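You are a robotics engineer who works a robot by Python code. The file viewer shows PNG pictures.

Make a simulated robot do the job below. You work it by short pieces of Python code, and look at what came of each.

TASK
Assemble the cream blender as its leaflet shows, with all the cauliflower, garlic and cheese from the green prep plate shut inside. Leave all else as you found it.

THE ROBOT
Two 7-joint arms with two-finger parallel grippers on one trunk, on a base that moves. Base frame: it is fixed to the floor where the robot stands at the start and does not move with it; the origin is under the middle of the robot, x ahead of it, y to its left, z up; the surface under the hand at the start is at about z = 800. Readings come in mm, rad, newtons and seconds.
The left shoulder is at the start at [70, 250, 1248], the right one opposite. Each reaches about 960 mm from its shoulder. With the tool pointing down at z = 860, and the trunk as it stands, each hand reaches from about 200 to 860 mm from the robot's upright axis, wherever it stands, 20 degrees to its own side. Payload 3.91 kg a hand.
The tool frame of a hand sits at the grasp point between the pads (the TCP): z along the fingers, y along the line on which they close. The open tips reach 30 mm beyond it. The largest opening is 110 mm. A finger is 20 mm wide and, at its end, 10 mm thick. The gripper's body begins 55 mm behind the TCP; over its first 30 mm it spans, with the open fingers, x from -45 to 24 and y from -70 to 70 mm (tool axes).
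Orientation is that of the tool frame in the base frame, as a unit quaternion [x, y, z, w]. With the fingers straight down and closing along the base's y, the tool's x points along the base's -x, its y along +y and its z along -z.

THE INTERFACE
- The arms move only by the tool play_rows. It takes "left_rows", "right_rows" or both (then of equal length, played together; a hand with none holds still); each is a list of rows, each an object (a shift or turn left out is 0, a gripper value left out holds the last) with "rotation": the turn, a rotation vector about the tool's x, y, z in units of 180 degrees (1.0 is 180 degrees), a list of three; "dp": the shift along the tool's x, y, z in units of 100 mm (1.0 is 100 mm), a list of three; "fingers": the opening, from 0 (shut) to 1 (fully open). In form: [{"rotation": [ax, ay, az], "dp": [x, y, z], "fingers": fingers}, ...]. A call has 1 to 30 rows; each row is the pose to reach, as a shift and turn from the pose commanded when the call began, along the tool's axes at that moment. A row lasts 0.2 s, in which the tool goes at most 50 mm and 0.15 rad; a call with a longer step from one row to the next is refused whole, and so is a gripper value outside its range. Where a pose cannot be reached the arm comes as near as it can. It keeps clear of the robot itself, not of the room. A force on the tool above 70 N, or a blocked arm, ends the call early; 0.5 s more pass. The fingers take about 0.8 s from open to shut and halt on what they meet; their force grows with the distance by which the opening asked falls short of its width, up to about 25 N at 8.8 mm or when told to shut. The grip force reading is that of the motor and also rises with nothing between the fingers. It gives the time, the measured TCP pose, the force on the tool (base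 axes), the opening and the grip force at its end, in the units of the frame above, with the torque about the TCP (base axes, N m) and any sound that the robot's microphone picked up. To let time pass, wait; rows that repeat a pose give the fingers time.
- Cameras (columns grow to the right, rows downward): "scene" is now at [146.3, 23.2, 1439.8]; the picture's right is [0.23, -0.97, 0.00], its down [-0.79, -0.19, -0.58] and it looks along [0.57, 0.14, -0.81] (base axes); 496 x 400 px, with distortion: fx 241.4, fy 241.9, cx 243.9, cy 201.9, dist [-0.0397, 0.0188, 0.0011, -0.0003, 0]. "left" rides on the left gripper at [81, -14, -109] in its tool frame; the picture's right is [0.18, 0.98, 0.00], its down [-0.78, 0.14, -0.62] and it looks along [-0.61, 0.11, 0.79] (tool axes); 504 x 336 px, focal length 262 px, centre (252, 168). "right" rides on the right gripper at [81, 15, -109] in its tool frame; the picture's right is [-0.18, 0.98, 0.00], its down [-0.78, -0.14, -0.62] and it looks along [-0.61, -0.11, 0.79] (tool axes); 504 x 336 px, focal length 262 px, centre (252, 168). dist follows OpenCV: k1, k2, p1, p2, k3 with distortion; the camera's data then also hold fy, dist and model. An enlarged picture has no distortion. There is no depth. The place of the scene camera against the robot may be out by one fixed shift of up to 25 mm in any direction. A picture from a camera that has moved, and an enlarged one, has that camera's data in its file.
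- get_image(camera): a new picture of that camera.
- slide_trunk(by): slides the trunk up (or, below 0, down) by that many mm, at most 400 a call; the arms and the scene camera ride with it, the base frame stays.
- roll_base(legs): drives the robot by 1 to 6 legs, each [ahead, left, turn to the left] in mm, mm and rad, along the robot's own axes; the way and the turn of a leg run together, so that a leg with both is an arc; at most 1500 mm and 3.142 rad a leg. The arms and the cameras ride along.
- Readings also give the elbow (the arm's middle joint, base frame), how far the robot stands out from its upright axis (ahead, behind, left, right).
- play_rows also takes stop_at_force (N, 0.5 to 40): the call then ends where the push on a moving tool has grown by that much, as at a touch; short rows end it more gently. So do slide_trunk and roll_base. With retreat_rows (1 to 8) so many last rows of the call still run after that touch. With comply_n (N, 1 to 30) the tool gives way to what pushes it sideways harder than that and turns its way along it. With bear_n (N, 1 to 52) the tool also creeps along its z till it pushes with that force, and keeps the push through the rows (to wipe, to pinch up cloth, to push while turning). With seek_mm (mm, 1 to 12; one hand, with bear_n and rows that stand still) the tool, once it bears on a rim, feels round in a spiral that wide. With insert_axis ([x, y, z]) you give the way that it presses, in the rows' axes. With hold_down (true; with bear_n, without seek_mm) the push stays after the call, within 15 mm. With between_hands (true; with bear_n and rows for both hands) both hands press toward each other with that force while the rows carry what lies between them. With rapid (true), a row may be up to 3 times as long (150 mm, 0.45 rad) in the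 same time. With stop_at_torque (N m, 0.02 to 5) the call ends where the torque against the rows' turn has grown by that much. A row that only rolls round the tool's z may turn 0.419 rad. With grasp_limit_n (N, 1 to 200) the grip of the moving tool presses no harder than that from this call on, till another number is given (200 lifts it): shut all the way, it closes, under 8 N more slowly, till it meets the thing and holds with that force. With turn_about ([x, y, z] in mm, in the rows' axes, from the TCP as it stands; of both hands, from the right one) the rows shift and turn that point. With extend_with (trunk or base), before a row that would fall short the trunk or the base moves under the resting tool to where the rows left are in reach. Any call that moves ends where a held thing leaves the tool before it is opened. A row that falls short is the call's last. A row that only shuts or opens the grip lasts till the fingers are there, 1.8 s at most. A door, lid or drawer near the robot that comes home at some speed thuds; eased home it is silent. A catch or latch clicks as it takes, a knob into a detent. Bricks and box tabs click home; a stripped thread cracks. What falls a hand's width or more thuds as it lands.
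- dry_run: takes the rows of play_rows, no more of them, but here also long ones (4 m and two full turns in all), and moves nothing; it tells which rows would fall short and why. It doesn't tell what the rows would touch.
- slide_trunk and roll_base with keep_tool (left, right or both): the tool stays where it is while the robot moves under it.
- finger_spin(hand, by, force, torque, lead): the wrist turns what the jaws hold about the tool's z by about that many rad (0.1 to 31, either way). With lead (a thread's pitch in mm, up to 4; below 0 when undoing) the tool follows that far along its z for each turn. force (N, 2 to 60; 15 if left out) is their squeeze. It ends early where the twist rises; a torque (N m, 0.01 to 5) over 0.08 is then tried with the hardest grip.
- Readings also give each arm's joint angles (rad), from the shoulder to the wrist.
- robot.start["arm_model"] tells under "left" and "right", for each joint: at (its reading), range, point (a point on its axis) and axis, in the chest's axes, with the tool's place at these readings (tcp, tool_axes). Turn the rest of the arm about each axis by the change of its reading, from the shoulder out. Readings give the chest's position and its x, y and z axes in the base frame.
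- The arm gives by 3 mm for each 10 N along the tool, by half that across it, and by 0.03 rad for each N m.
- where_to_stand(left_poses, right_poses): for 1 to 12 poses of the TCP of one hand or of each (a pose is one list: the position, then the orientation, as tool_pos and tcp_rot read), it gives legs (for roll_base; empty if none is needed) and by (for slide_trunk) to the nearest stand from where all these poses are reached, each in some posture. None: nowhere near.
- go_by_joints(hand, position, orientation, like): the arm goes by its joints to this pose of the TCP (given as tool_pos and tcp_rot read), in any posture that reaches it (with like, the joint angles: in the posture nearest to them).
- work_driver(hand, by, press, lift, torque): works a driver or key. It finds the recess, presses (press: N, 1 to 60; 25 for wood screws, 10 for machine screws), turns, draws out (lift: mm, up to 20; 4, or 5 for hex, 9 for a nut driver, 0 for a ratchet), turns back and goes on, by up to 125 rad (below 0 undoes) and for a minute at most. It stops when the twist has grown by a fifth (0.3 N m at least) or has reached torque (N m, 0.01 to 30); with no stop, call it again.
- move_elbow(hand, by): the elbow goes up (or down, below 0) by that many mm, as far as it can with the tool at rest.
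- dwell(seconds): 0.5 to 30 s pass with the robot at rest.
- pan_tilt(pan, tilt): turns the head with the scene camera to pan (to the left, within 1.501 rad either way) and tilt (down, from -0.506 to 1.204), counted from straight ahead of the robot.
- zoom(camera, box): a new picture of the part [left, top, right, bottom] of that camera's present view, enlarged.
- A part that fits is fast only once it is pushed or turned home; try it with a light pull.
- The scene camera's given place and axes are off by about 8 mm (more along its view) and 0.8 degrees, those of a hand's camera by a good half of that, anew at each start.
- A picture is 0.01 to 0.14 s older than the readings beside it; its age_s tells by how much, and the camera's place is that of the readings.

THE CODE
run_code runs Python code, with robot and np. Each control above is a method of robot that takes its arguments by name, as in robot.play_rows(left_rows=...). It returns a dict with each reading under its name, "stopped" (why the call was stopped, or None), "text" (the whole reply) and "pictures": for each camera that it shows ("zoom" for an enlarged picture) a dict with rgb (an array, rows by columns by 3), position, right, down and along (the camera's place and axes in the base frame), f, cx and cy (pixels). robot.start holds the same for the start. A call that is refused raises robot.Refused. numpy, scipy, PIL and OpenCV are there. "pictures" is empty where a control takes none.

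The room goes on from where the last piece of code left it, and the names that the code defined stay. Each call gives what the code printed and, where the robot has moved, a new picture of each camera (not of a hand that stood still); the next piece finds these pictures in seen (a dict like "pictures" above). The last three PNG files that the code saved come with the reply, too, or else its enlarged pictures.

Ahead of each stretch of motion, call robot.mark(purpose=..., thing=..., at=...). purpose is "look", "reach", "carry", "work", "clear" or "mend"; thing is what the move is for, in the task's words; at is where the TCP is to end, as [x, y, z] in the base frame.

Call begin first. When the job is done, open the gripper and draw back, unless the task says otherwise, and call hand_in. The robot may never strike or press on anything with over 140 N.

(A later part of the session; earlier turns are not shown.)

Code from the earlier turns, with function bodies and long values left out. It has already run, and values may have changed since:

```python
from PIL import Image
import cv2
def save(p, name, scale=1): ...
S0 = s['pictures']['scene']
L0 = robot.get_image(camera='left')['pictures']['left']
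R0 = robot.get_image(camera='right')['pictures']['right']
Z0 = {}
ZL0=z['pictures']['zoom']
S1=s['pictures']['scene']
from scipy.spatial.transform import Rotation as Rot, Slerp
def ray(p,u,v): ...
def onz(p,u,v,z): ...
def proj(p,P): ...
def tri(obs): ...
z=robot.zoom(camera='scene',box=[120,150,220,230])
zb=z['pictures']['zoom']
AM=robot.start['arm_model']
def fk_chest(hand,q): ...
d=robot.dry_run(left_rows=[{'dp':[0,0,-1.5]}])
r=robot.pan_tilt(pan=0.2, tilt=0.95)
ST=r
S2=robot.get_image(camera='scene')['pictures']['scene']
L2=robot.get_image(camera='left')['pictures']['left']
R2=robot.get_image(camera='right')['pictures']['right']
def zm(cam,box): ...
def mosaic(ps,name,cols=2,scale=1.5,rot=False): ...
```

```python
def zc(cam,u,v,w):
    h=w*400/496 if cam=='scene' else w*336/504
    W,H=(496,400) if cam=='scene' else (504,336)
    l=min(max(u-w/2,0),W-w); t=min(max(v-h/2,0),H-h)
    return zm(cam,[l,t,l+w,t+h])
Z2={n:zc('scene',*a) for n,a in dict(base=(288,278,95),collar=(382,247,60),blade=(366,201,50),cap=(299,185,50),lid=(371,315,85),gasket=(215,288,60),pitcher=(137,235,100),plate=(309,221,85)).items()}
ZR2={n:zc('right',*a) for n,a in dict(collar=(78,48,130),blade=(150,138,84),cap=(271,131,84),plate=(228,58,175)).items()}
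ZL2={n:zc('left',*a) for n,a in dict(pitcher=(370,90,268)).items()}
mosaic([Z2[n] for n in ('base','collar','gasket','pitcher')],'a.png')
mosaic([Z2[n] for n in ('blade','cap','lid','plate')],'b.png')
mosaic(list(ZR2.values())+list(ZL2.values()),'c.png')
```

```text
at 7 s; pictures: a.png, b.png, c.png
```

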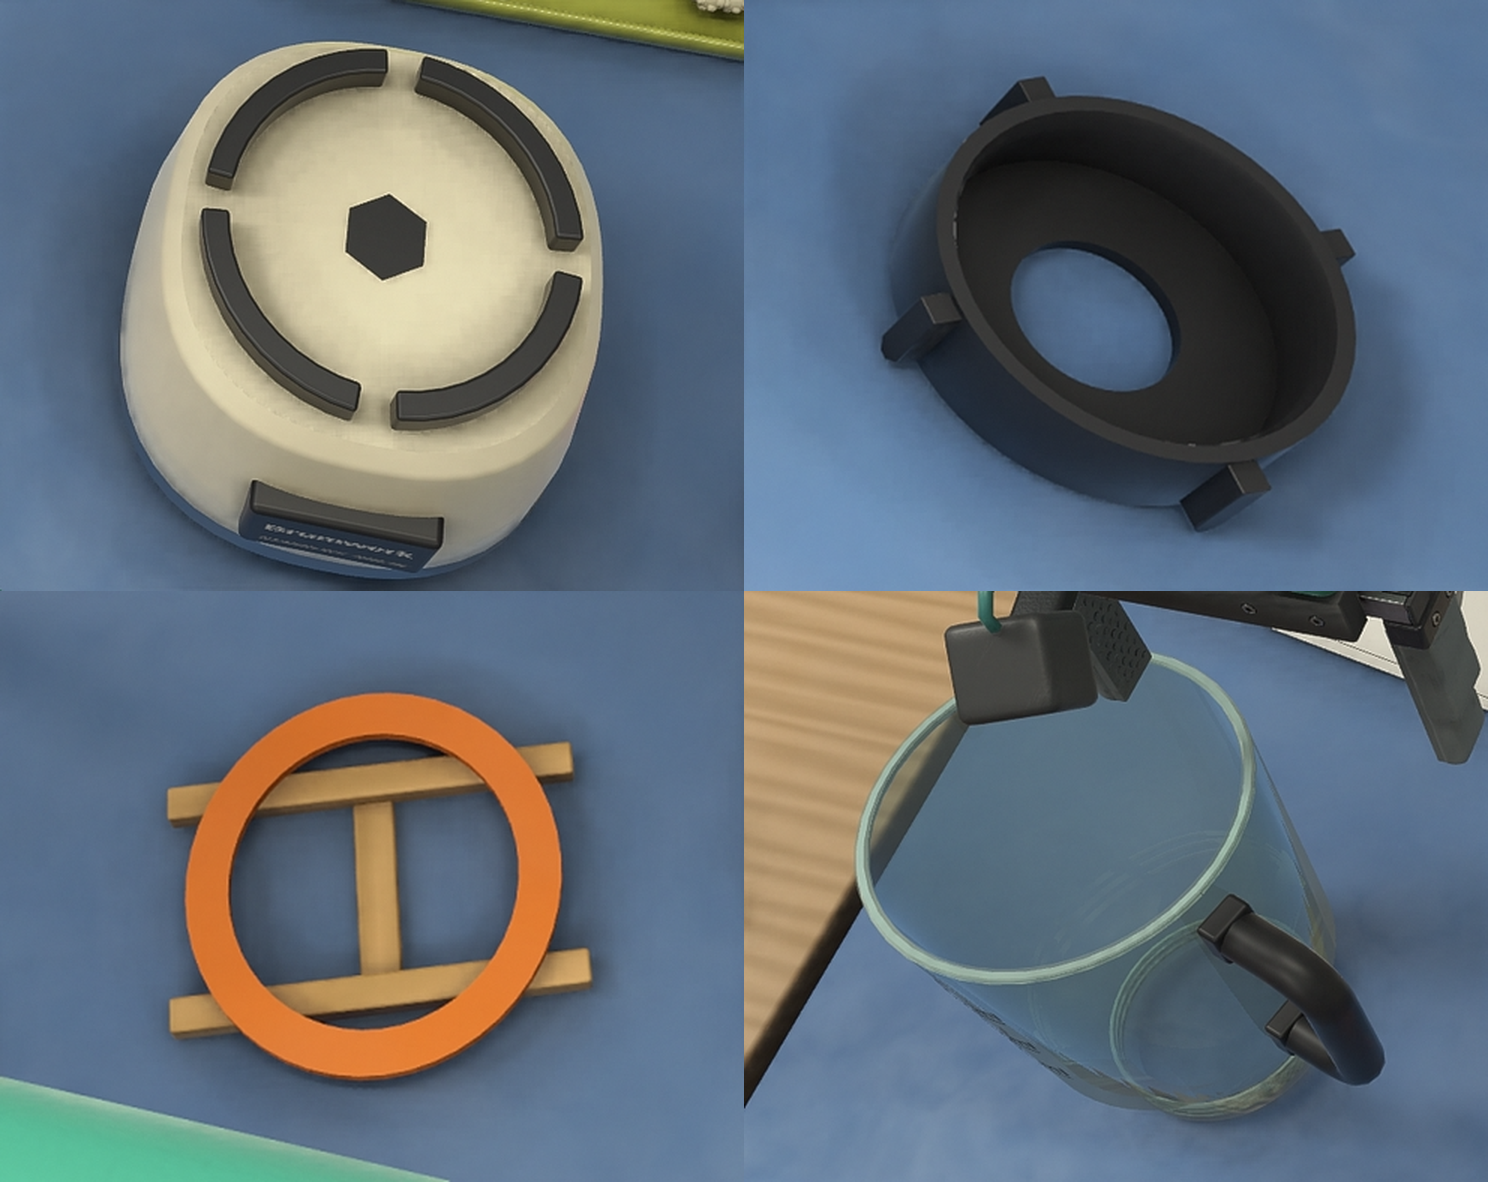

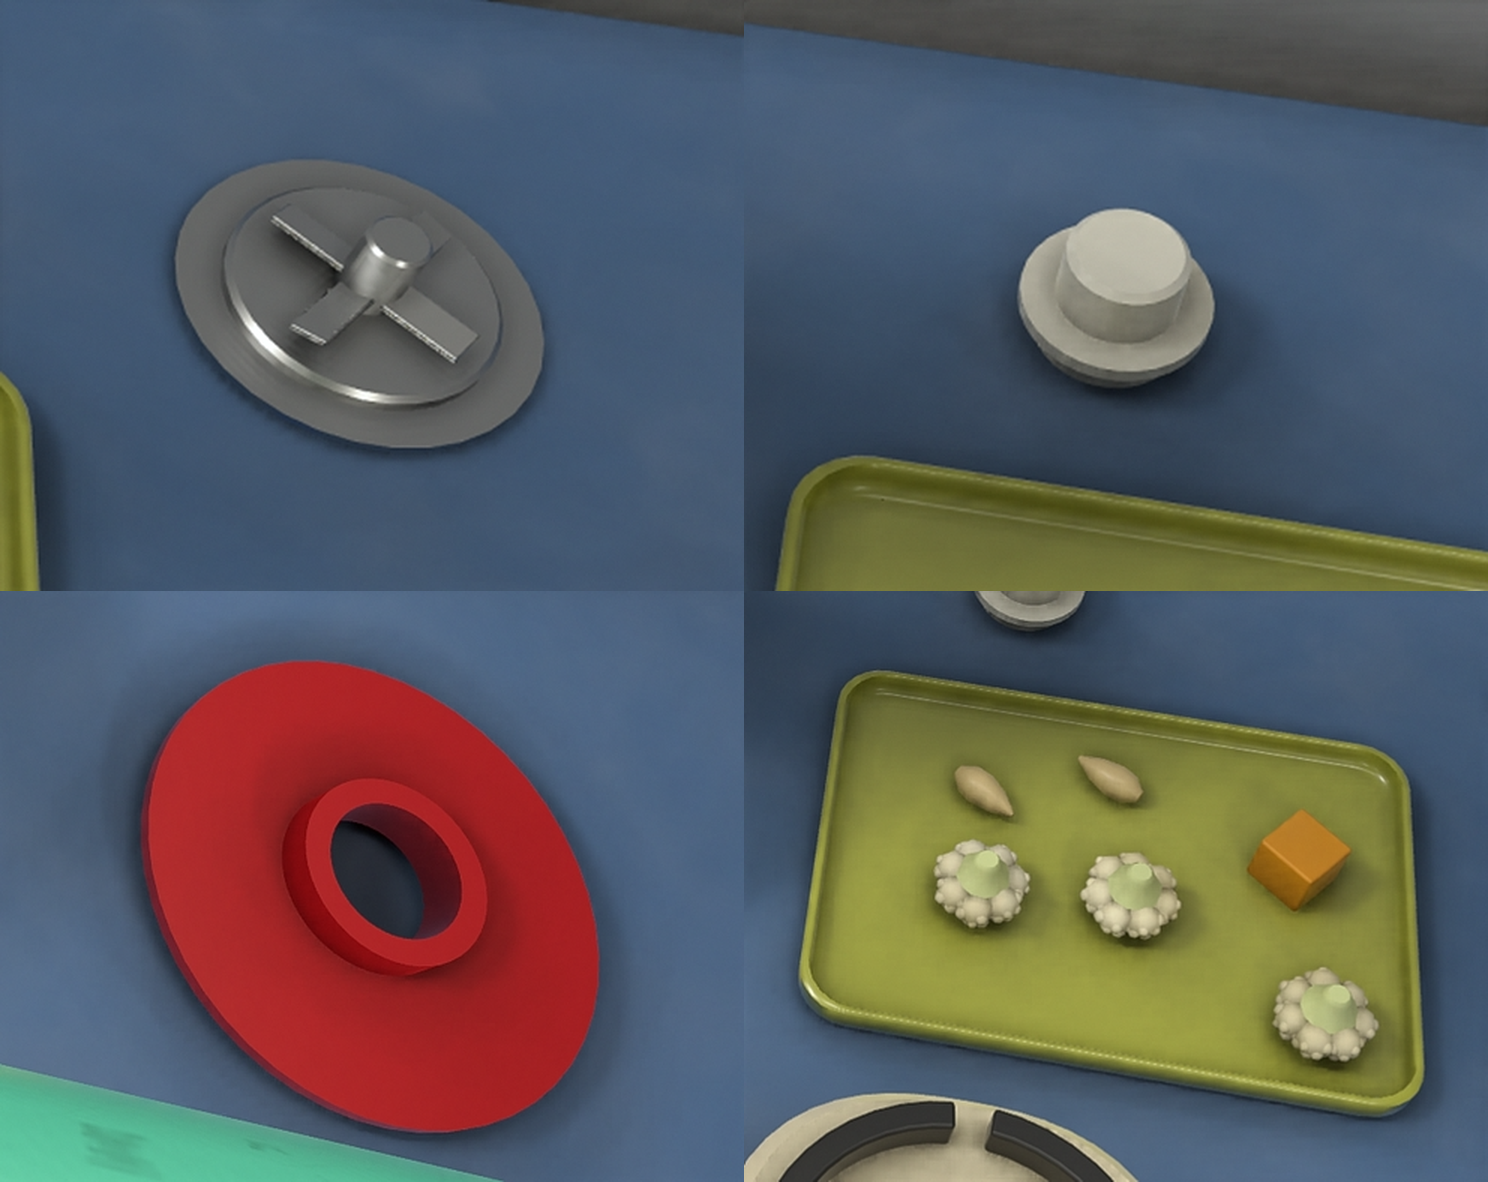

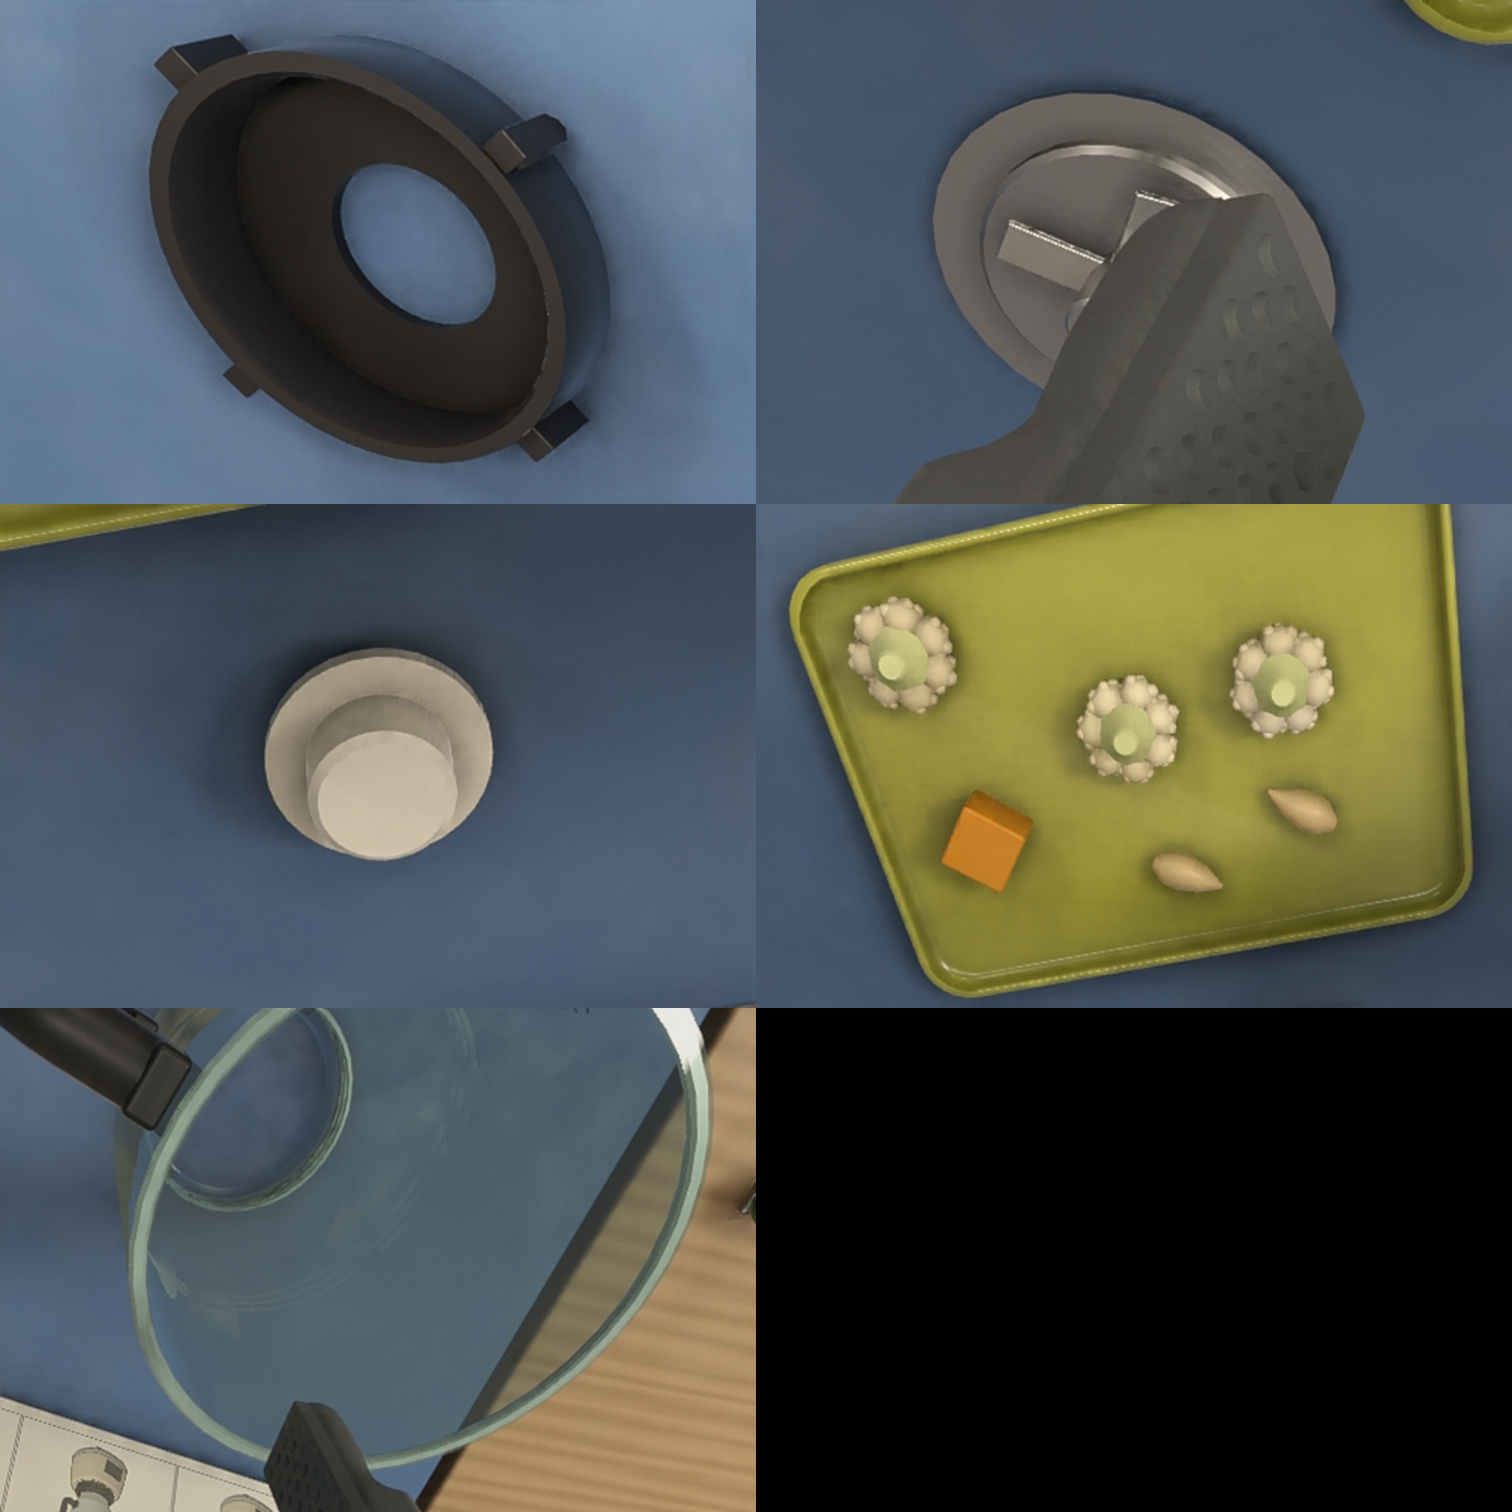

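```python
FR=[zc('right',150,165,126),zc('right',378,135,126),zc('right',130,232,126),zc('right',372,208,126)]
FL=[zc('left',128,140,126),zc('left',358,172,126),zc('left',122,230,126),zc('left',380,258,126)]
FS=[zc('scene',302,145,50),zc('scene',352,152,50),zc('scene',178,203,50),zc('scene',328,128,85)]
mosaic(FR,'a.png');mosaic(FL,'b.png');mosaic(FS,'c.png')
for p in FR+FL+FS: print(p['f'],p['cx'],p['cy'],p['position'])
```

```text
1046.3 660.0 180.0 [ 420.9  263.  1267.4]
1046.3 -252.0 300.0 [ 420.9  263.  1267.4]
1046.3 740.0 -88.0 [ 420.9  263.  1267.4]
1046.3 -228.0 8.0 [ 420.9  263.  1267.4]
1046.3 748.0 280.0 [ 167.   527.  1174.2]
1046.3 -172.0 152.0 [ 167.   527.  1174.2]
1046.3 772.0 -80.0 [ 167.   527.  1174.2]
1046.3 -260.0 -192.0 [ 167.   527.  1174.2]
2345.5 -320.4 752.6 [  69.8  228.9 1539.1]
2330.9 -807.1 684.1 [  69.8  228.9 1539.1]
2373.4 898.1 186.8 [  69.8  228.9 1539.1]
1365.7 -234.2 619.9 [  69.8  228.9 1539.1]
at 7 s; pictures: a.png, b.png, c.png
```

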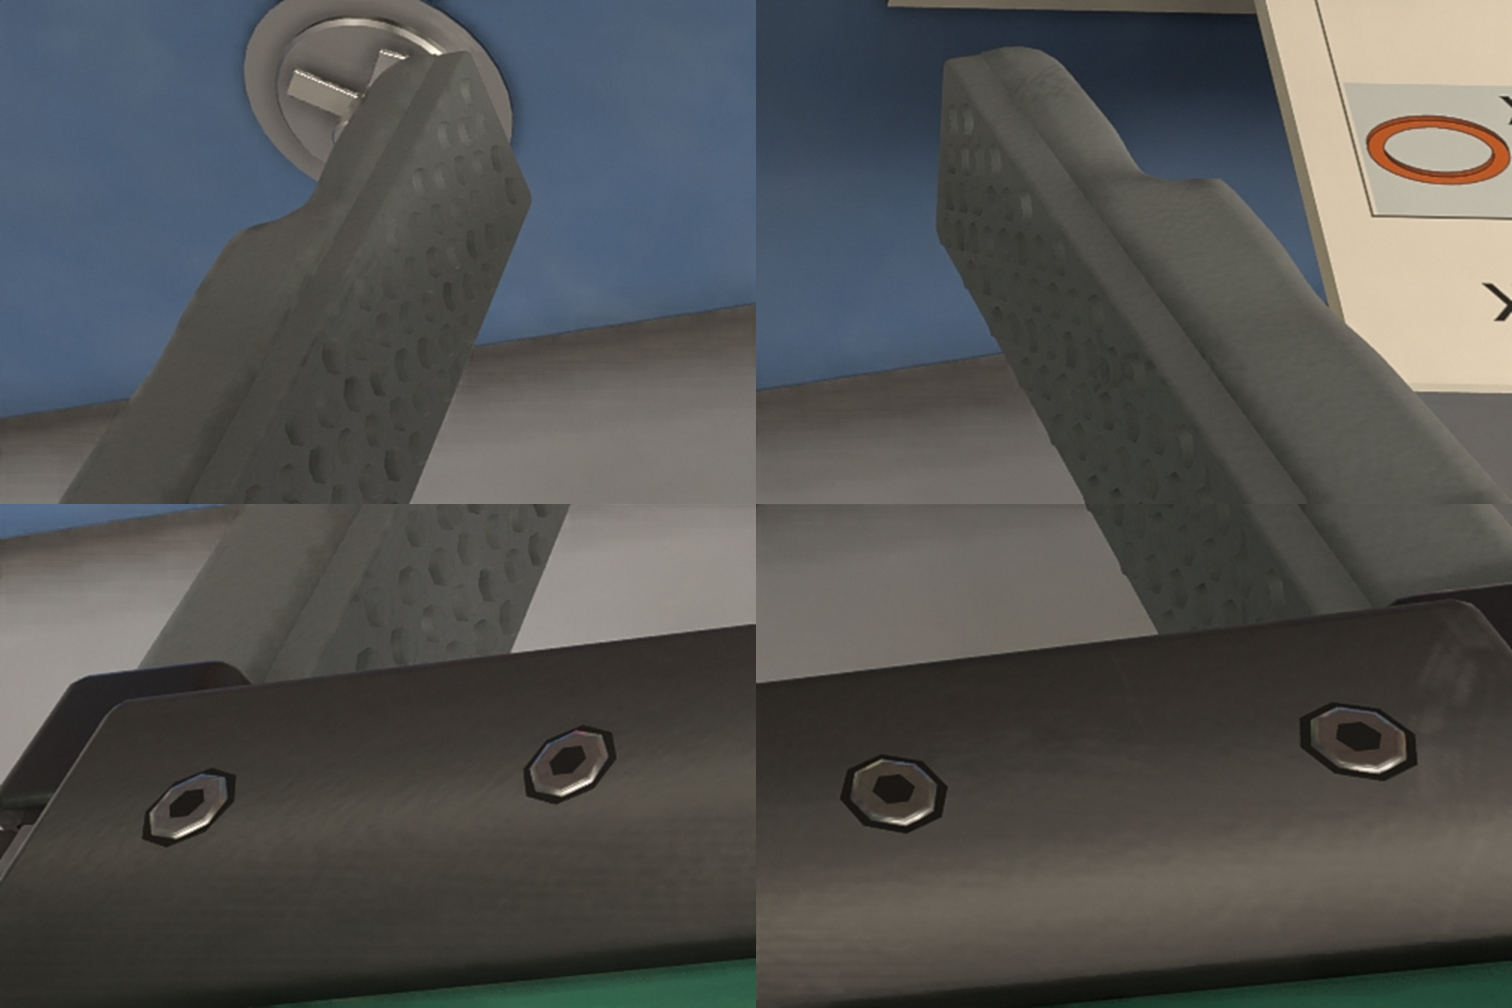

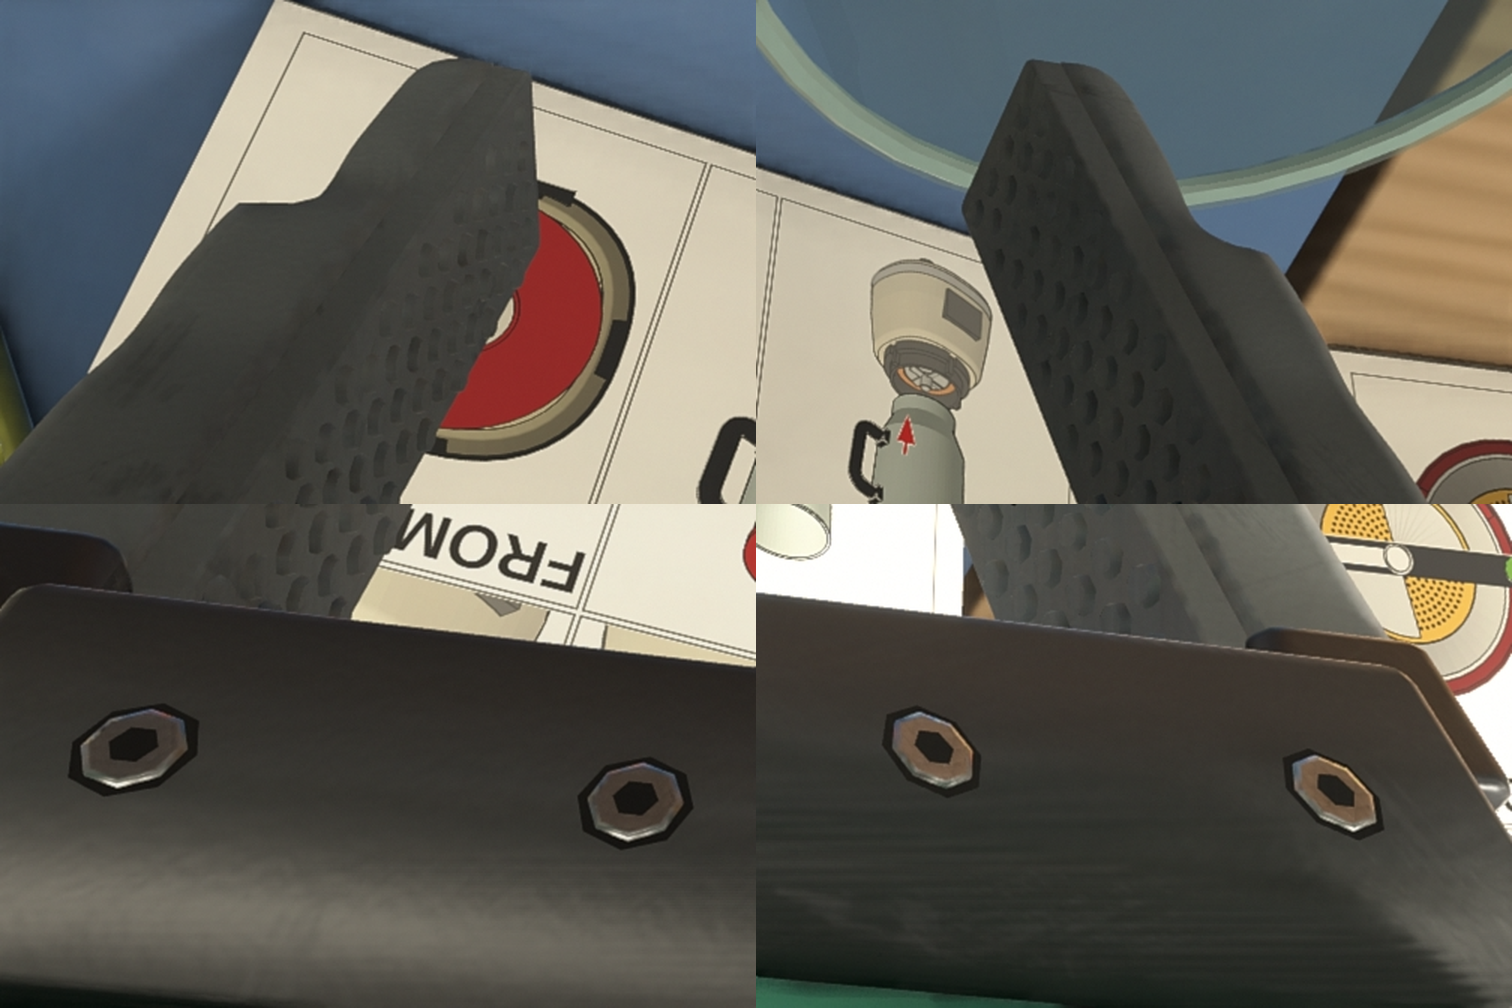

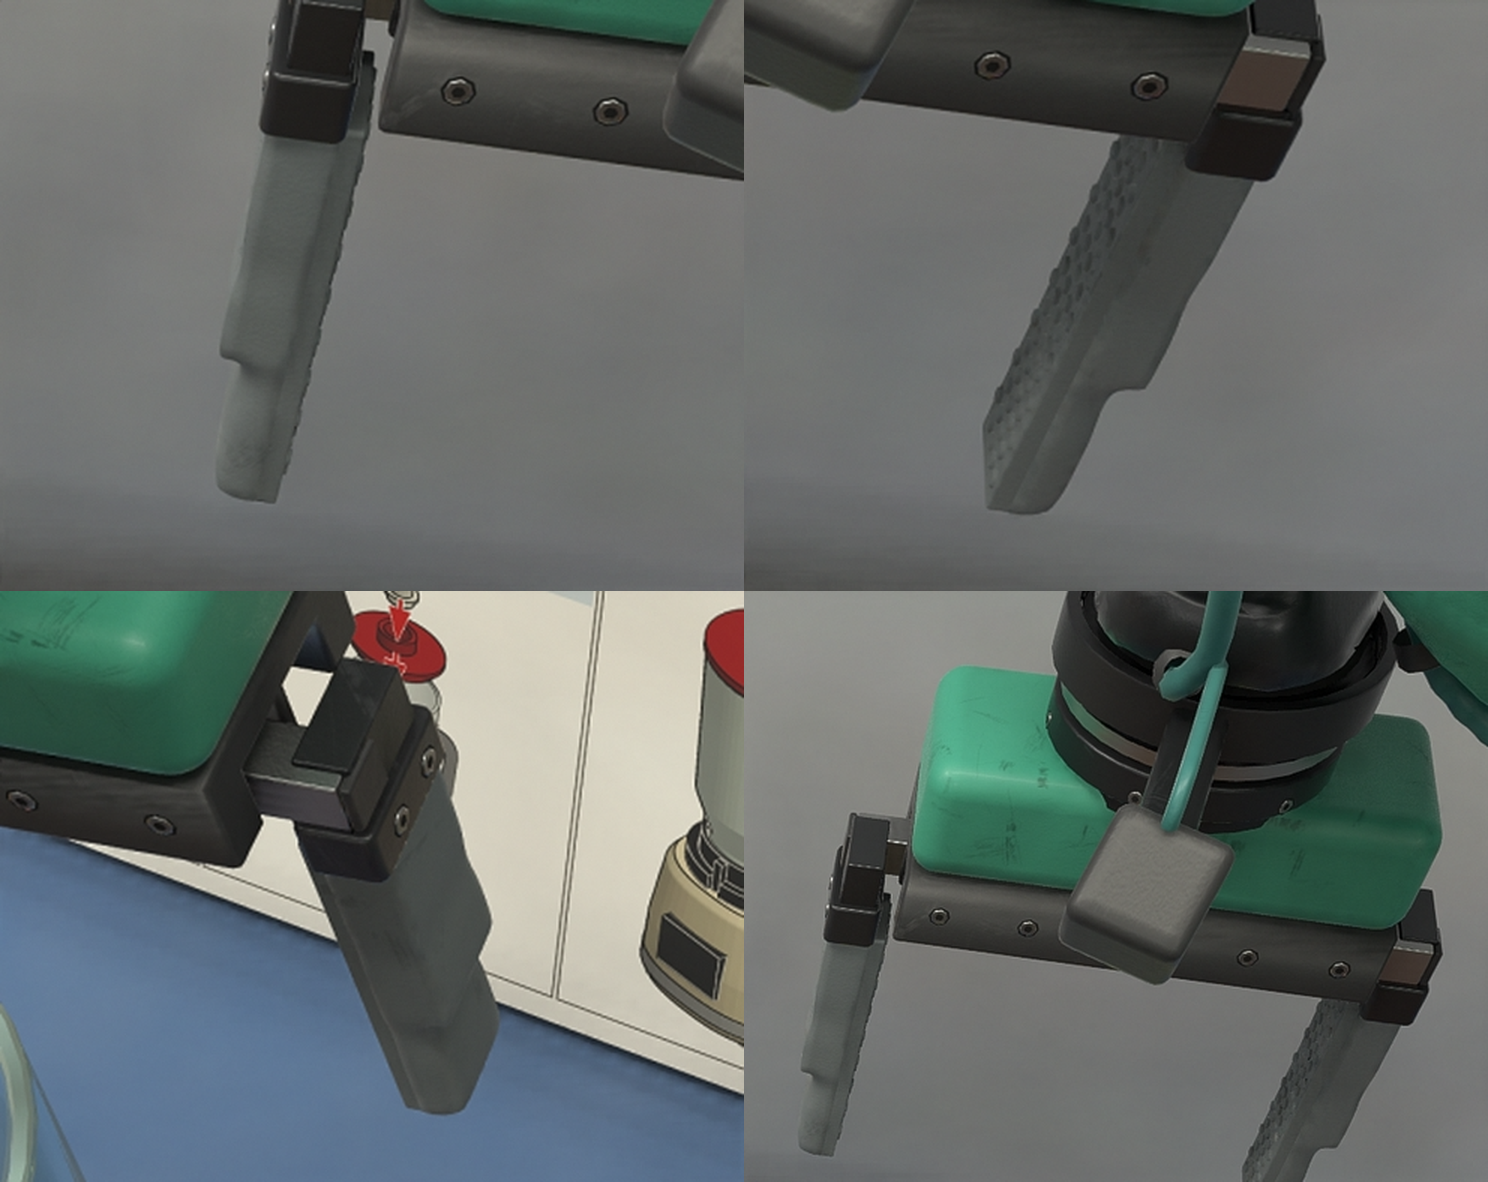

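```python
from scipy.optimize import least_squares
LF1=zm('scene',[175,170,258,236]); LF2=zm('scene',[188,128,271,194])
def tag(ps,cam,view,head=0.302):
    for p in ps: p['cam']=cam;p['view']=view;p['head']=head
tag(list(Z0.values())+[S0],'scene','s0',0.0); tag([S1],'scene','s1',0.0)
tag(list(Z2.values())+FS+[S2,LF1,LF2],'scene','s2')
tag([L0,ZL0],'left','l0');tag([R0],'right','r0');tag(list(ZL2.values())+FL+[L2],'left','l2');tag(list(ZR2.values())+FR+[R2],'right','r2')
def pose(r,h): return np.array(r[h+'_tool_pos'],float), Rot.from_quat(r[h+'_tcp_rot']).as_matrix()
TP={'L2':pose(ST,'left'),'R2':pose(ST,'right')}
OBS=[]
def ob(name,p,u,v,s=1.5,off=(0,0),sig=1.0): OBS.append((name,p,(u-off[0])/s,(v-off[1])/s,sig))
H=lambda i:((i%2)*756,(i//2)*504)
Sx=lambda i:((i%2)*744,(i//2)*591)
for T,F,d in (('R2',FR,[(0,'f+-',468,50),(0,'f--',532,198),(1,'f++',945,57),(1,'f-+',936,232),(2,'s-2',187,803),(2,'s-1',567,760),(3,'s+1',893,789),(3,'s+2',1358,737)]),
              ('L2',FL,[(0,'f+-',531,71),(0,'f--',539,243),(1,'f++',1028,59),(1,'f-+',962,208),(2,'s-2',133,744),(2,'s-1',635,798),(3,'s+1',934,747),(3,'s+2',1336,790)])):
    for i,n,u,v in d: ob((T,n),F[i],u,v,off=H(i),sig=1.5)
for T,i,n,u,v in [('R2',0,'f++',276,504),('R2',0,'s+2',458,91),('R2',0,'s+1',611,112),('R2',1,'s-1',992,66),('R2',1,'s-2',1149,87),('R2',1,'f+-',986,510),('R2',1,'f--',982,430),('L2',2,'s-1',21,801),('L2',2,'s-2',159,825),('L2',2,'f+-',407,1108)]:
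    ob((T,n),FS[i],u,v,off=Sx(i),sig=2)
for n,u,v in [('chF',365,127),('chR',398,144),('chN',376,166),('chL',342,149),('g1',186,174),('g2',228,126),('c2',259,186),('c3',391,233)]: ob(n,Z0['plate'],u,v,1)
for n,u,v in [('chF',1302,810),('chR',1351,849),('chN',1310,883),('chL',1262,843),('g1',1012,815),('g2',1079,757),('c1',988,858),('c2',1141,871),('c3',1339,993)]: ob(n,Z2['plate'],u,v,off=Sx(3))
for n,u,v in [('chF',1001,892),('chR',941,860),('chN',966,804),('chL',1025,835),('g1',1269,790),('g2',1222,885),('c1',1282,693),('c2',1126,743),('c3',891,668)]: ob(n,ZR2['plate'],u,v,off=H(3))
for n,u,v in [('c1',667,402),('c2',783,381),('g1',670,373),('g2',703,323),('chF',869,311),('chR',912,323),('lfBR',297,609)]: ob(n,ZL0,1008-u,672-v,2)
for n,u,v in [('A1',1021,80),('A2',1045,77),('B1',1342,228),('B2',1356,253),('C1',1271,487),('C2',1245,494),('D1',935,323),('D2',920,296)]: ob(n,Z2['collar'],u,v,off=Sx(1))
for n,u,v in [('A1',552,450),('A2',536,462),('B1',247,398),('B2',223,376),('C1',155,66),('C2',171,48),('D1',503,131),('D2',526,157)]: ob(n,ZR2['collar'],u,v)
for n,u,v in [('A1',1173,100),('A2',1189,94),('B1',1367,144),('B2',1375,158),('C1',1334,308),('C2',1316,315),('D1',1130,257),('D2',1122,241)]: ob(n,Z0['collar'],u,v,1,off=(992,0))
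for i,(u,v) in enumerate([(730,133),(754,146),(753,174),(725,189),(701,176),(703,148)]): ob('hx%d'%i,Z0['base'],u,v,1,off=(496,0))
for i,(u,v) in enumerate([(389,194),(427,217),(424,261),(383,281),(345,256),(349,212)]): ob('hx%d'%i,Z2['base'],u,v)
ob('cap',Z0['cap'],722,555,1,off=(496,400),sig=1.5);ob('cap',Z2['cap'],1126,251,off=Sx(1),sig=1.5);ob('cap',ZR2['cap'],387,802,off=H(2),sig=1.5)
ob('post',Z0['blade'],249,562,1,off=(0,400));ob('post',Z2['blade'],400,239)
ob('lfBR',FL[0],303,33);ob('lfBR',LF1,1343,1126,off=Sx(3));ob('lfB2',FL[0],706,163);ob('lfB2',LF1,1110,1038,off=Sx(3));ob('lfTR',FR[1],1373,215,off=H(1));ob('lfTR',LF2,1381,248,off=Sx(1))

CAL={'scene':np.zeros(9),'left':np.zeros(6),'right':np.zeros(6)}; VW={}
def corr(p,cal=None,vw=None):
    cal=CAL if cal is None else cal; vw=VW if vw is None else vw
    c=cal[p['cam']]; R=np.stack([p['right'],p['down'],p['along']],1)
    U,_,Vt=np.linalg.svd(R);R=U@Vt
    pos=np.array(p['position'],float)+R@c[3:6]
    if p['cam']=='scene': pos=pos+Rot.from_euler('z',p['head']).apply(c[6:9])
    R2_=R@Rot.from_rotvec(c[:3]).as_matrix()
    if p.get('view') in vw:
        w=vw[p['view']]; pos=pos+w[3:]; R2_=Rot.from_rotvec(w[:3]).as_matrix()@R2_
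    q=dict(p);q.update(position=pos,right=R2_[:,0],down=R2_[:,1],along=R2_[:,2]);return q
def toolpt(n,g):
    s=lambda c:1 if c=='+' else -1
    if n[0]=='f': return np.array([s(n[1])*g[0],s(n[2])*g[1],g[2]])
    return np.array([g[3],s(n[1])*g[3+int(n[2])],g[6]])
def BA(verbose=True):
    global CAL,VW,PTS,G
    names=sorted({o[0] for o in OBS if isinstance(o[0],str)})
    names=[n for n in names if len({o[1]['view'] for o in OBS if o[0]==n})>1]
    views=sorted({o[1]['view'] for o in OBS})
    X0=np.array([tri([(corr(o[1]),o[2],o[3]) for o in OBS if o[0]==n])[0] for n in names])
    g0=np.array([10,55.1,30,24,26,47,-62.]);gs=np.array([.5,.3,.5,2,5,5,5])
    x0=np.concatenate([CAL['scene'],CAL['left'],CAL['right'],g0,np.zeros(6*len(views)),X0.ravel()])
    use=[o for o in OBS if not isinstance(o[0],str) or o[0] in names]
    groups={}
    for o in use: groups.setdefault(id(o[1]),[]).append(o)
    def un(x):
        cal={'scene':x[:9],'left':x[9:15],'right':x[15:21]};g=x[21:28]
        vw={v:x[28+6*i:34+6*i] for i,v in enumerate(views)}
        P=dict(zip(names,x[28+6*len(views):].reshape(-1,3)));return cal,g,vw,P
    def res(x):
        cal,g,vw,P=un(x);r=[]
        for gr in groups.values():
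            q=corr(gr[0][1],cal,vw)
            X=np.array([P[o[0]] if isinstance(o[0],str) else TP[o[0][0]][0]+TP[o[0][0]][1]@toolpt(o[0][1],g) for o in gr])
            r.append(((proj(q,X)-np.array([o[2:4] for o in gr]))/np.array([o[4] for o in gr])[:,None]).ravel())
        r.append(cal['scene']/np.array([.012]*3+[6,6,10]+[14]*3))
        for h in('left','right'): r.append(cal[h]/np.array([.007]*3+[3,3,5]))
        r.append((g-g0)/gs)
        for v in views: r.append(vw[v]/np.array([.002]*3+[.7]*3))
        return np.concatenate(r)
    s=least_squares(res,x0,x_scale='jac',loss='soft_l1',f_scale=2,max_nfev=25)
    CAL,G,VW,PTS=un(s.x)
    r=res(s.x);C=np.linalg.inv(s.jac.T@s.jac);sd=np.sqrt(np.diag(C))
    if verbose:
        print('rms',np.sqrt(np.mean(r**2)))
        for k in CAL: print(k,np.degrees(CAL[k][:3]),CAL[k][3:])
        print('G',G)
        for v in VW: print(v,VW[v][:3]*1000,VW[v][3:])
        k=0
        for gr in groups.values():
            for o in gr:
                if np.hypot(*r[k:k+2])>2.5: print('  big',o[0],o[1]['view'],r[k:k+2])
                k+=2
        sdP=un(sd)[3]
        for n in names: print(n,PTS[n].round(1),sdP[n].round(1))
BA()
```

```text
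rms 0.7919199071213643
scene [-0.009 -0.066 -0.454] [-1.961  5.214 -4.349 -6.829  0.901 -6.914]
left [0.317 0.072 0.193] [ 1.364 -1.673 -0.077]
right [ 0.119  0.002 -0.215] [-2.959  0.609 -1.805]
G [  9.635  55.658  29.954  23.111  25.312  46.111 -63.45 ]
l0 [-1.088  0.944 -1.607] [-0.269 -0.625 -0.221]
l2 [ 1.054 -0.314  1.199] [-1.508  0.914 -0.883]
r2 [0.11  0.601 0.542] [ 0.112 -0.659  0.282]
s0 [-1.597  0.145  1.503] [-0.192 -0.22   0.213]
s2 [ 1.449  0.382 -0.014] [-0.483  0.327 -0.091]
  big lfBR l2 [-4.18  -0.109]
  big chN s0 [-3.362  4.031]
  big chL s0 [-1.517  2.642]
  big C2 s0 [ 2.484 -0.92 ]
A1 [607.4  35.1 830.5] [1.5 0.8 1.7]
A2 [612.4  29.1 829.7] [1.5 0.8 1.7]
B1 [604.6 -49.9 829. ] [1.5 0.9 1.6]
B2 [598.5 -54.3 829.1] [1.4 0.9 1.6]
C1 [519.9 -45.8 828.5] [1.2 0.8 1.6]
C2 [514.8 -39.9 828.8] [1.2 0.9 1.6]
D1 [523.5  38.8 828.7] [1.2 0.7 1.6]
D2 [529.   43.8 829.7] [1.2 0.7 1.5]
c1 [513.2 285.7 836.8] [1.4 0.6 2.1]
c2 [537.9 231.4 835.5] [1.4 0.6 1.8]
c3 [523.8 147.  835.6] [1.3 0.6 1.8]
cap [674.9 329.8 831. ] [2.3 0.8 2.7]
chF [603.3 184.6 827.6] [1.6 0.6 2. ]
chL [579.3 193.6 829.3] [1.7 0.6 2.4]
chN [570.8 170.8 828.8] [1.9 0.7 2.7]
chR [593.3 161.5 829.5] [1.6 0.7 2. ]
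g1 [554.9 287.6 809.3] [1.6 0.7 2.2]
g2 [594.8 273.8 812. ] [1.8 0.7 2.3]
hx0 [316.2 231.3 923.9] [1.1 0.6 2.4]
hx1 [313.8 216.7 924. ] [1.2 0.6 2.4]
hx2 [300.  211.8 922.4] [1.1 0.6 2.4]
hx3 [287.4 221.3 924.2] [1.  0.6 2.4]
hx4 [290.  235.8 923.6] [1.1 0.7 2.4]
hx5 [304.  240.7 924.9] [1.1 0.7 2.4]
lfB2 [387.7 524.6 808.3] [1.6 0.6 2.3]
lfBR [397.5 425.  811.7] [1.3 0.7 2.2]
lfTR [ 528.6  440.7 1036.2] [0.9 0.9 1.3]
post [731.9  84.8 831.1] [2.5 0.8 2.5]
at 7 s; pictures: 061_zoom.png, 062_zoom.png
```

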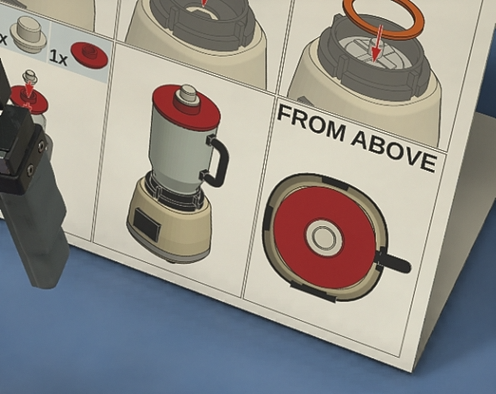

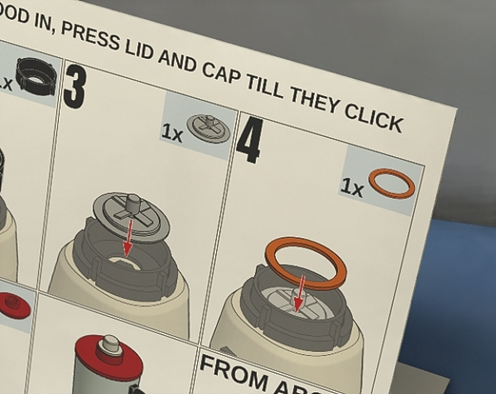

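```python
from scipy.ndimage import map_coordinates, gaussian_filter
def circ(c,a): 
    a=np.asarray(a); return np.stack([c[0]+c[3]*np.cos(a),c[1]+c[3]*np.sin(a),np.full(a.shape,c[2])],1)
def fitc2(P):
    A=np.c_[2*P[:,0],2*P[:,1],np.ones(len(P))];b=P[:,0]**2+P[:,1]**2
    s=np.linalg.lstsq(A,b,rcond=None)[0];r=np.sqrt(s[2]+s[0]**2+s[1]**2)
    f=least_squares(lambda x:np.hypot(P[:,0]-x[0],P[:,1]-x[1])-x[2],[s[0],s[1],r],loss='cauchy',f_scale=0.25)
    e=np.hypot(P[:,0]-f.x[0],P[:,1]-f.x[1])-f.x[2]
    return np.array([f.x[0],f.x[1],P[0,2],f.x[2]]),float(np.median(np.abs(e)))
def man(p,pts,z,s=1.5,off=(0,0)):
    q=corr(p);return fitc2(np.array([onz(q,(u-off[0])/s,(v-off[1])/s,z) for u,v in pts]))
def bp(p,pts,z,s=1.5,off=(0,0)):
    q=corr(p);return np.array([onz(q,(u-off[0])/s,(v-off[1])/s,z) for u,v in pts])
def edges(p,c,w=1.5,angs=None,thr=2.0):
    q=corr(p);im=gaussian_filter(np.array(p['rgb'],float),(0.8,0.8,0));Hh,Ww=im.shape[:2]
    angs=np.radians(np.arange(0,360,3)) if angs is None else np.radians(angs)
    dr=np.linspace(-w,w,41);out=[]
    for a in angs:
        P=np.stack([c[0]+(c[3]+dr)*np.cos(a),c[1]+(c[3]+dr)*np.sin(a),np.full(41,c[2])],1);uv=proj(q,P)
        if uv.min()<2 or uv[:,0].max()>Ww-2 or uv[:,1].max()>Hh-2: continue
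        v=np.stack([map_coordinates(im[...,k],[uv[:,1]-.5,uv[:,0]-.5],order=1) for k in range(3)],1)
        step=np.linalg.norm(uv[1]-uv[0]); g=gaussian_filter(np.linalg.norm(np.gradient(v,axis=0),axis=1)/step,1.5)
        i=int(np.argmax(g))
        if 1<i<39 and g[i]>thr: out.append(uv[i])
    return np.array(out)
def auto(p,c,w=1.5,angs=None,thr=2.0):
    q=corr(p)
    for ww in (w,w*.6):
        E=edges(p,c,ww,angs,thr); c,e=fitc2(np.array([onz(q,u,v,c[2]) for u,v in E]))
    return c,round(e,2),len(E)
def over(p,cs=(),pts=(),scale=1.5,lines=()):
    q=corr(p);im=cv2.resize(np.array(p['rgb']).astype(np.uint8),None,fx=scale,fy=scale,interpolation=cv2.INTER_CUBIC)
    for c in cs:
        for u,v in proj(q,circ(c,np.radians(np.arange(0,360,5))))*scale: cv2.circle(im,(int(u),int(v)),1,(0,255,0),-1)
    for P in pts:
        u,v=proj(q,P)[0]*scale; cv2.drawMarker(im,(int(u),int(v)),(255,0,255),cv2.MARKER_CROSS,9,1)
    for A,B in lines:
        a,b=proj(q,np.array([A,B]))*scale; cv2.line(im,tuple(int(t) for t in a),tuple(int(t) for t in b),(255,255,0),1)
    return im
def ma(n,p,pts,z,off=(0,0),s=1.5,w=1.2):
    c,e=man(p,pts,z,s,off)
    try: a=auto(p,c,w)
    except Exception as ex: a=(c,None,0)
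    print(n,'man',c.round(1),round(e,2),'auto',a[0].round(1),a[1:]);return a[0]
ma('collar out',ZR2['collar'],[(149,185),(280,51),(480,142),(566,325),(435,462),(200,335)],829)
ma('collar in',ZR2['collar'],[(168,190),(290,73),(549,320),(430,446)],829)
ma('collar out S',Z2['collar'],[(936,230),(1080,96),(1356,330),(1205,462),(1030,395)],829,Sx(1))
for zz in (800,803,805): ma('collar hole top',Z2['collar'],[(1011,295),(1072,240),(1181,340),(1122,391)],zz,Sx(1))
for zz in (797,800): ma('collar bottom',ZR2['collar'],[(270,44),(350,36),(450,72),(590,200),(611,290),(598,370)],zz)
for zz in (800,803): ma('blade out',Z2['blade'],[(175,265),(300,159),(544,340),(420,448),(250,385)],zz)
for zz in (803,807): ma('blade boss',Z2['blade'],[(226,268),(322,187),(499,325),(400,400)],zz)
ma('post top',Z2['blade'],[(367,235),(395,215),(432,243),(405,265)],831)
for zz in (810,815,820):
    ma('gasket out',Z2['gasket'],[(186,890),(380,692),(561,875),(370,1078)],zz,Sx(2)); ma('gasket in',Z2['gasket'],[(229,888),(380,733),(519,878),(372,1029)],zz,Sx(2))
ma('cap top',ZR2['cap'],[(317,805),(385,738),(457,797),(388,861)],831,H(2)); 
for zz in (812,816): ma('cap flange',ZR2['cap'],[(265,760),(385,656),(493,750),(300,835),(470,820)],zz,H(2))
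for zz in (810,815,820):
    ma('lid out',Z2['lid'],[(148,830),(310,660),(599,960),(440,1130),(500,755)],zz,Sx(2)); ma('lid out0',Z0['lid'],[(1073,585),(1215,435),(1390,600),(1245,754)],zz,(992,400),1)
for zz in (830,835,840):
    ma('lid neck',Z2['lid'],[(305,845),(370,778),(487,900),(425,967)],zz,Sx(2)); ma('lid hole',Z2['lid'],[(331,850),(378,803),(462,890),(415,939)],zz,Sx(2))
for zz in (970,980,990):
    ma('rim S',Z2['pitcher'],[(856,860),(1015,983),(1256,770),(1190,668),(920,730),(1170,925)],zz,Sx(3)); ma('rim L',ZL2['pitcher'],[(128,1270),(355,1474),(712,1120),(620,1340),(230,1040)],zz,H(4))
ma('pit bottom S',Z2['pitcher'],[(1109,1030),(1205,1121),(1290,1085),(1160,935)],800,Sx(3)); ma('pit bottom L',ZL2['pitcher'],[(353,1080),(235,1212),(180,1195),(310,1175),(330,1015)],800,H(4))
ringc=[(388,50),(387,76),(421,57),(416,83),(583,235),(553,236),(583,279),(558,271),(395,421),(396,392),(354,411),(361,385),(201,209),(227,209),(206,174),(231,179)]
for zz in (932,936):
    P=bp(Z2['base'],ringc,zz); print(fitc2(P[0::2]),fitc2(P[1::2]))
print(P.round(1))
```

```text
collar out man [564.4  -6.8 829.   52.6] 0.1 auto [564.6  -6.8 829.   52.6] (0.07, 118)
collar in man [564.2  -6.7 829.   48. ] 0.11 auto [564.6  -6.9 829.   48. ] (0.08, 114)
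collar out S man [565.3  -6.  829.   52.6] 0.07 auto [565.3  -6.1 829.   52.6] (0.08, 116)
collar hole top man [566.9  -6.7 800.   22.1] 0.07 auto [566.7  -6.7 800.   22. ] (0.07, 113)
collar hole top man [564.8  -5.8 803.   22. ] 0.07 auto [564.6  -5.8 803.   21.9] (0.07, 113)
collar hole top man [563.4  -5.1 805.   22. ] 0.07 auto [563.2  -5.2 805.   21.9] (0.07, 113)
collar bottom man [566.2  -8.5 797.   53.6] 0.75 auto [565.4  -8.2 797.   53.1] (0.09, 60)
collar bottom man [565.3  -6.8 800.   53.3] 0.74 auto [564.4  -6.5 800.   52.7] (0.09, 60)
blade out man [737.   83.6 800.   45.7] 0.05 auto [736.8  83.6 800.   45.6] (0.09, 120)
blade out man [734.2  84.2 803.   45.5] 0.05 auto [734.   84.2 803.   45.4] (0.08, 120)
blade boss man [737.2  84.  803.   33.7] 0.02 auto [736.3  83.7 803.   34. ] (0.12, 94)
blade boss man [733.5  84.8 807.   33.5] 0.02 auto [732.6  84.4 807.   33.8] (0.11, 92)
post top man [731.8  84.9 831.    7.9] 0.01 auto [731.1  85.1 831.    7.7] (0.15, 88)
gasket out man [192.9 399.4 810.   45.1] 0.09 auto [192.7 399.3 810.   45.2] (0.05, 120)
gasket in man [192.9 399.3 810.   34.9] 0.04 auto [192.7 399.3 810.   34.8] (0.04, 120)
gasket out man [191.9 398.2 815.   44.8] 0.09 auto [191.7 398.1 815.   44.8] (0.05, 120)
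gasket in man [192.  398.1 815.   34.7] 0.04 auto [191.7 398.1 815.   34.6] (0.04, 120)
gasket out man [191.  397.  820.   44.5] 0.1 auto [190.8 396.9 820.   44.5] (0.05, 120)
gasket in man [191.  396.9 820.   34.4] 0.04 auto [190.8 396.9 820.   34.4] (0.04, 120)
cap top man [674.9 329.3 831.   15.2] 0.13 auto [675.1 329.3 831.   14.7] (0.14, 86)
cap flange man [676.1 329.1 812.   25.8] 0.1 auto [675.8 328.7 812.   25.2] (0.05, 111)
cap flange man [673.9 328.5 816.   25.5] 0.1 auto [673.6 328.1 816.   25. ] (0.05, 111)
lid out man [342.8 -20.9 810.   70.7] 0.03 auto [342.5 -21.  810.   70.6] (0.08, 118)
lid out0 man [342.7 -19.2 810.   70.9] 0.0 auto [342.6 -19.2 810.   70.8] (0.07, 120)
lid out man [340.8 -19.2 815.   70.2] 0.03 auto [340.6 -19.3 815.   70.1] (0.08, 118)
lid out0 man [341.  -18.8 815.   70.3] 0.0 auto [340.9 -18.9 815.   70.3] (0.07, 120)
lid out man [338.8 -17.5 820.   69.7] 0.03 auto [338.6 -17.6 820.   69.6] (0.07, 118)
lid out0 man [339.3 -18.5 820.   69.8] 0.0 auto [339.3 -18.5 820.   69.7] (0.07, 120)
lid neck man [342.1 -20.6 830.   27.8] 0.03 auto [342.1 -20.8 830.   27.7] (0.05, 119)
lid hole man [342.3 -20.9 830.   20. ] 0.02 auto [342.2 -20.8 830.   20. ] (0.05, 120)
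lid neck man [340.1 -18.9 835.   27.6] 0.03 auto [340.1 -19.  835.   27.5] (0.05, 119)
lid hole man [340.3 -19.1 835.   19.9] 0.02 auto [340.1 -19.1 835.   19.9] (0.05, 120)
lid neck man [338.  -17.1 840.   27.4] 0.03 auto [338.1 -17.3 840.   27.3] (0.05, 119)
lid hole man [338.3 -17.3 840.   19.8] 0.02 auto [338.1 -17.3 840.   19.7] (0.05, 120)
rim S man [186.8 654.7 970.   70.6] 0.06 auto [187.3 654.9 970.   70.9] (0.15, 88)
rim L man [184.3 653.8 970.   77.5] 0.11 auto [183.6 653.4 970.   77.4] (0.14, 49)
rim S man [184.5 647.  980.   69.3] 0.06 auto [184.9 647.3 980.   69.6] (0.14, 87)
rim L man [183.3 647.6 980.   73.6] 0.1 auto [183.1 646.8 980.   73. ] (0.08, 51)
rim S man [182.2 639.4 990.   68.1] 0.06 auto [182.6 639.7 990.   68.3] (0.13, 87)
rim L man [182.3 641.4 990.   69.8] 0.1 auto [182.1 640.6 990.   69.1] (0.09, 55)
pit bottom S man [189.1 644.7 800.   51.3] 0.02 auto [188.8 644.1 800.   51. ] (0.17, 51)
pit bottom L man [183.9 644.9 800.   46.9] 0.06 auto [183.8 644.4 800.   47.2] (0.15, 76)
(array([303.273, 226.361, 932.   ,  63.198]), 0.04556913184693201) (array([302.536, 226.857, 932.   ,  53.862]), 0.1803207095247643)
(array([301.624, 226.362, 936.   ,  62.777]), 0.04564595239274638) (array([300.892, 226.854, 936.   ,  53.503]), 0.17925854417415366)
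[[359.  252.  936. ]
 [349.7 248.4 936. ]
 [362.2 240.9 936. ]
 [352.3 238.6 936. ]
 [329.4 170.  936. ]
 [324.2 178.5 936. ]
 [315.4 165.1 936. ]
 [313.9 173.  936. ]
 [244.2 200.9 936. ]
 [252.5 204.  936. ]
 [240.7 213.2 936. ]
 [249.1 214.5 936. ]
 [275.4 283.5 936. ]
 [279.7 276.  936. ]
 [287.1 287.4 936. ]
 [289.7 279.4 936. ]]
at 7 s; pictures: none, as the robot has not moved
```

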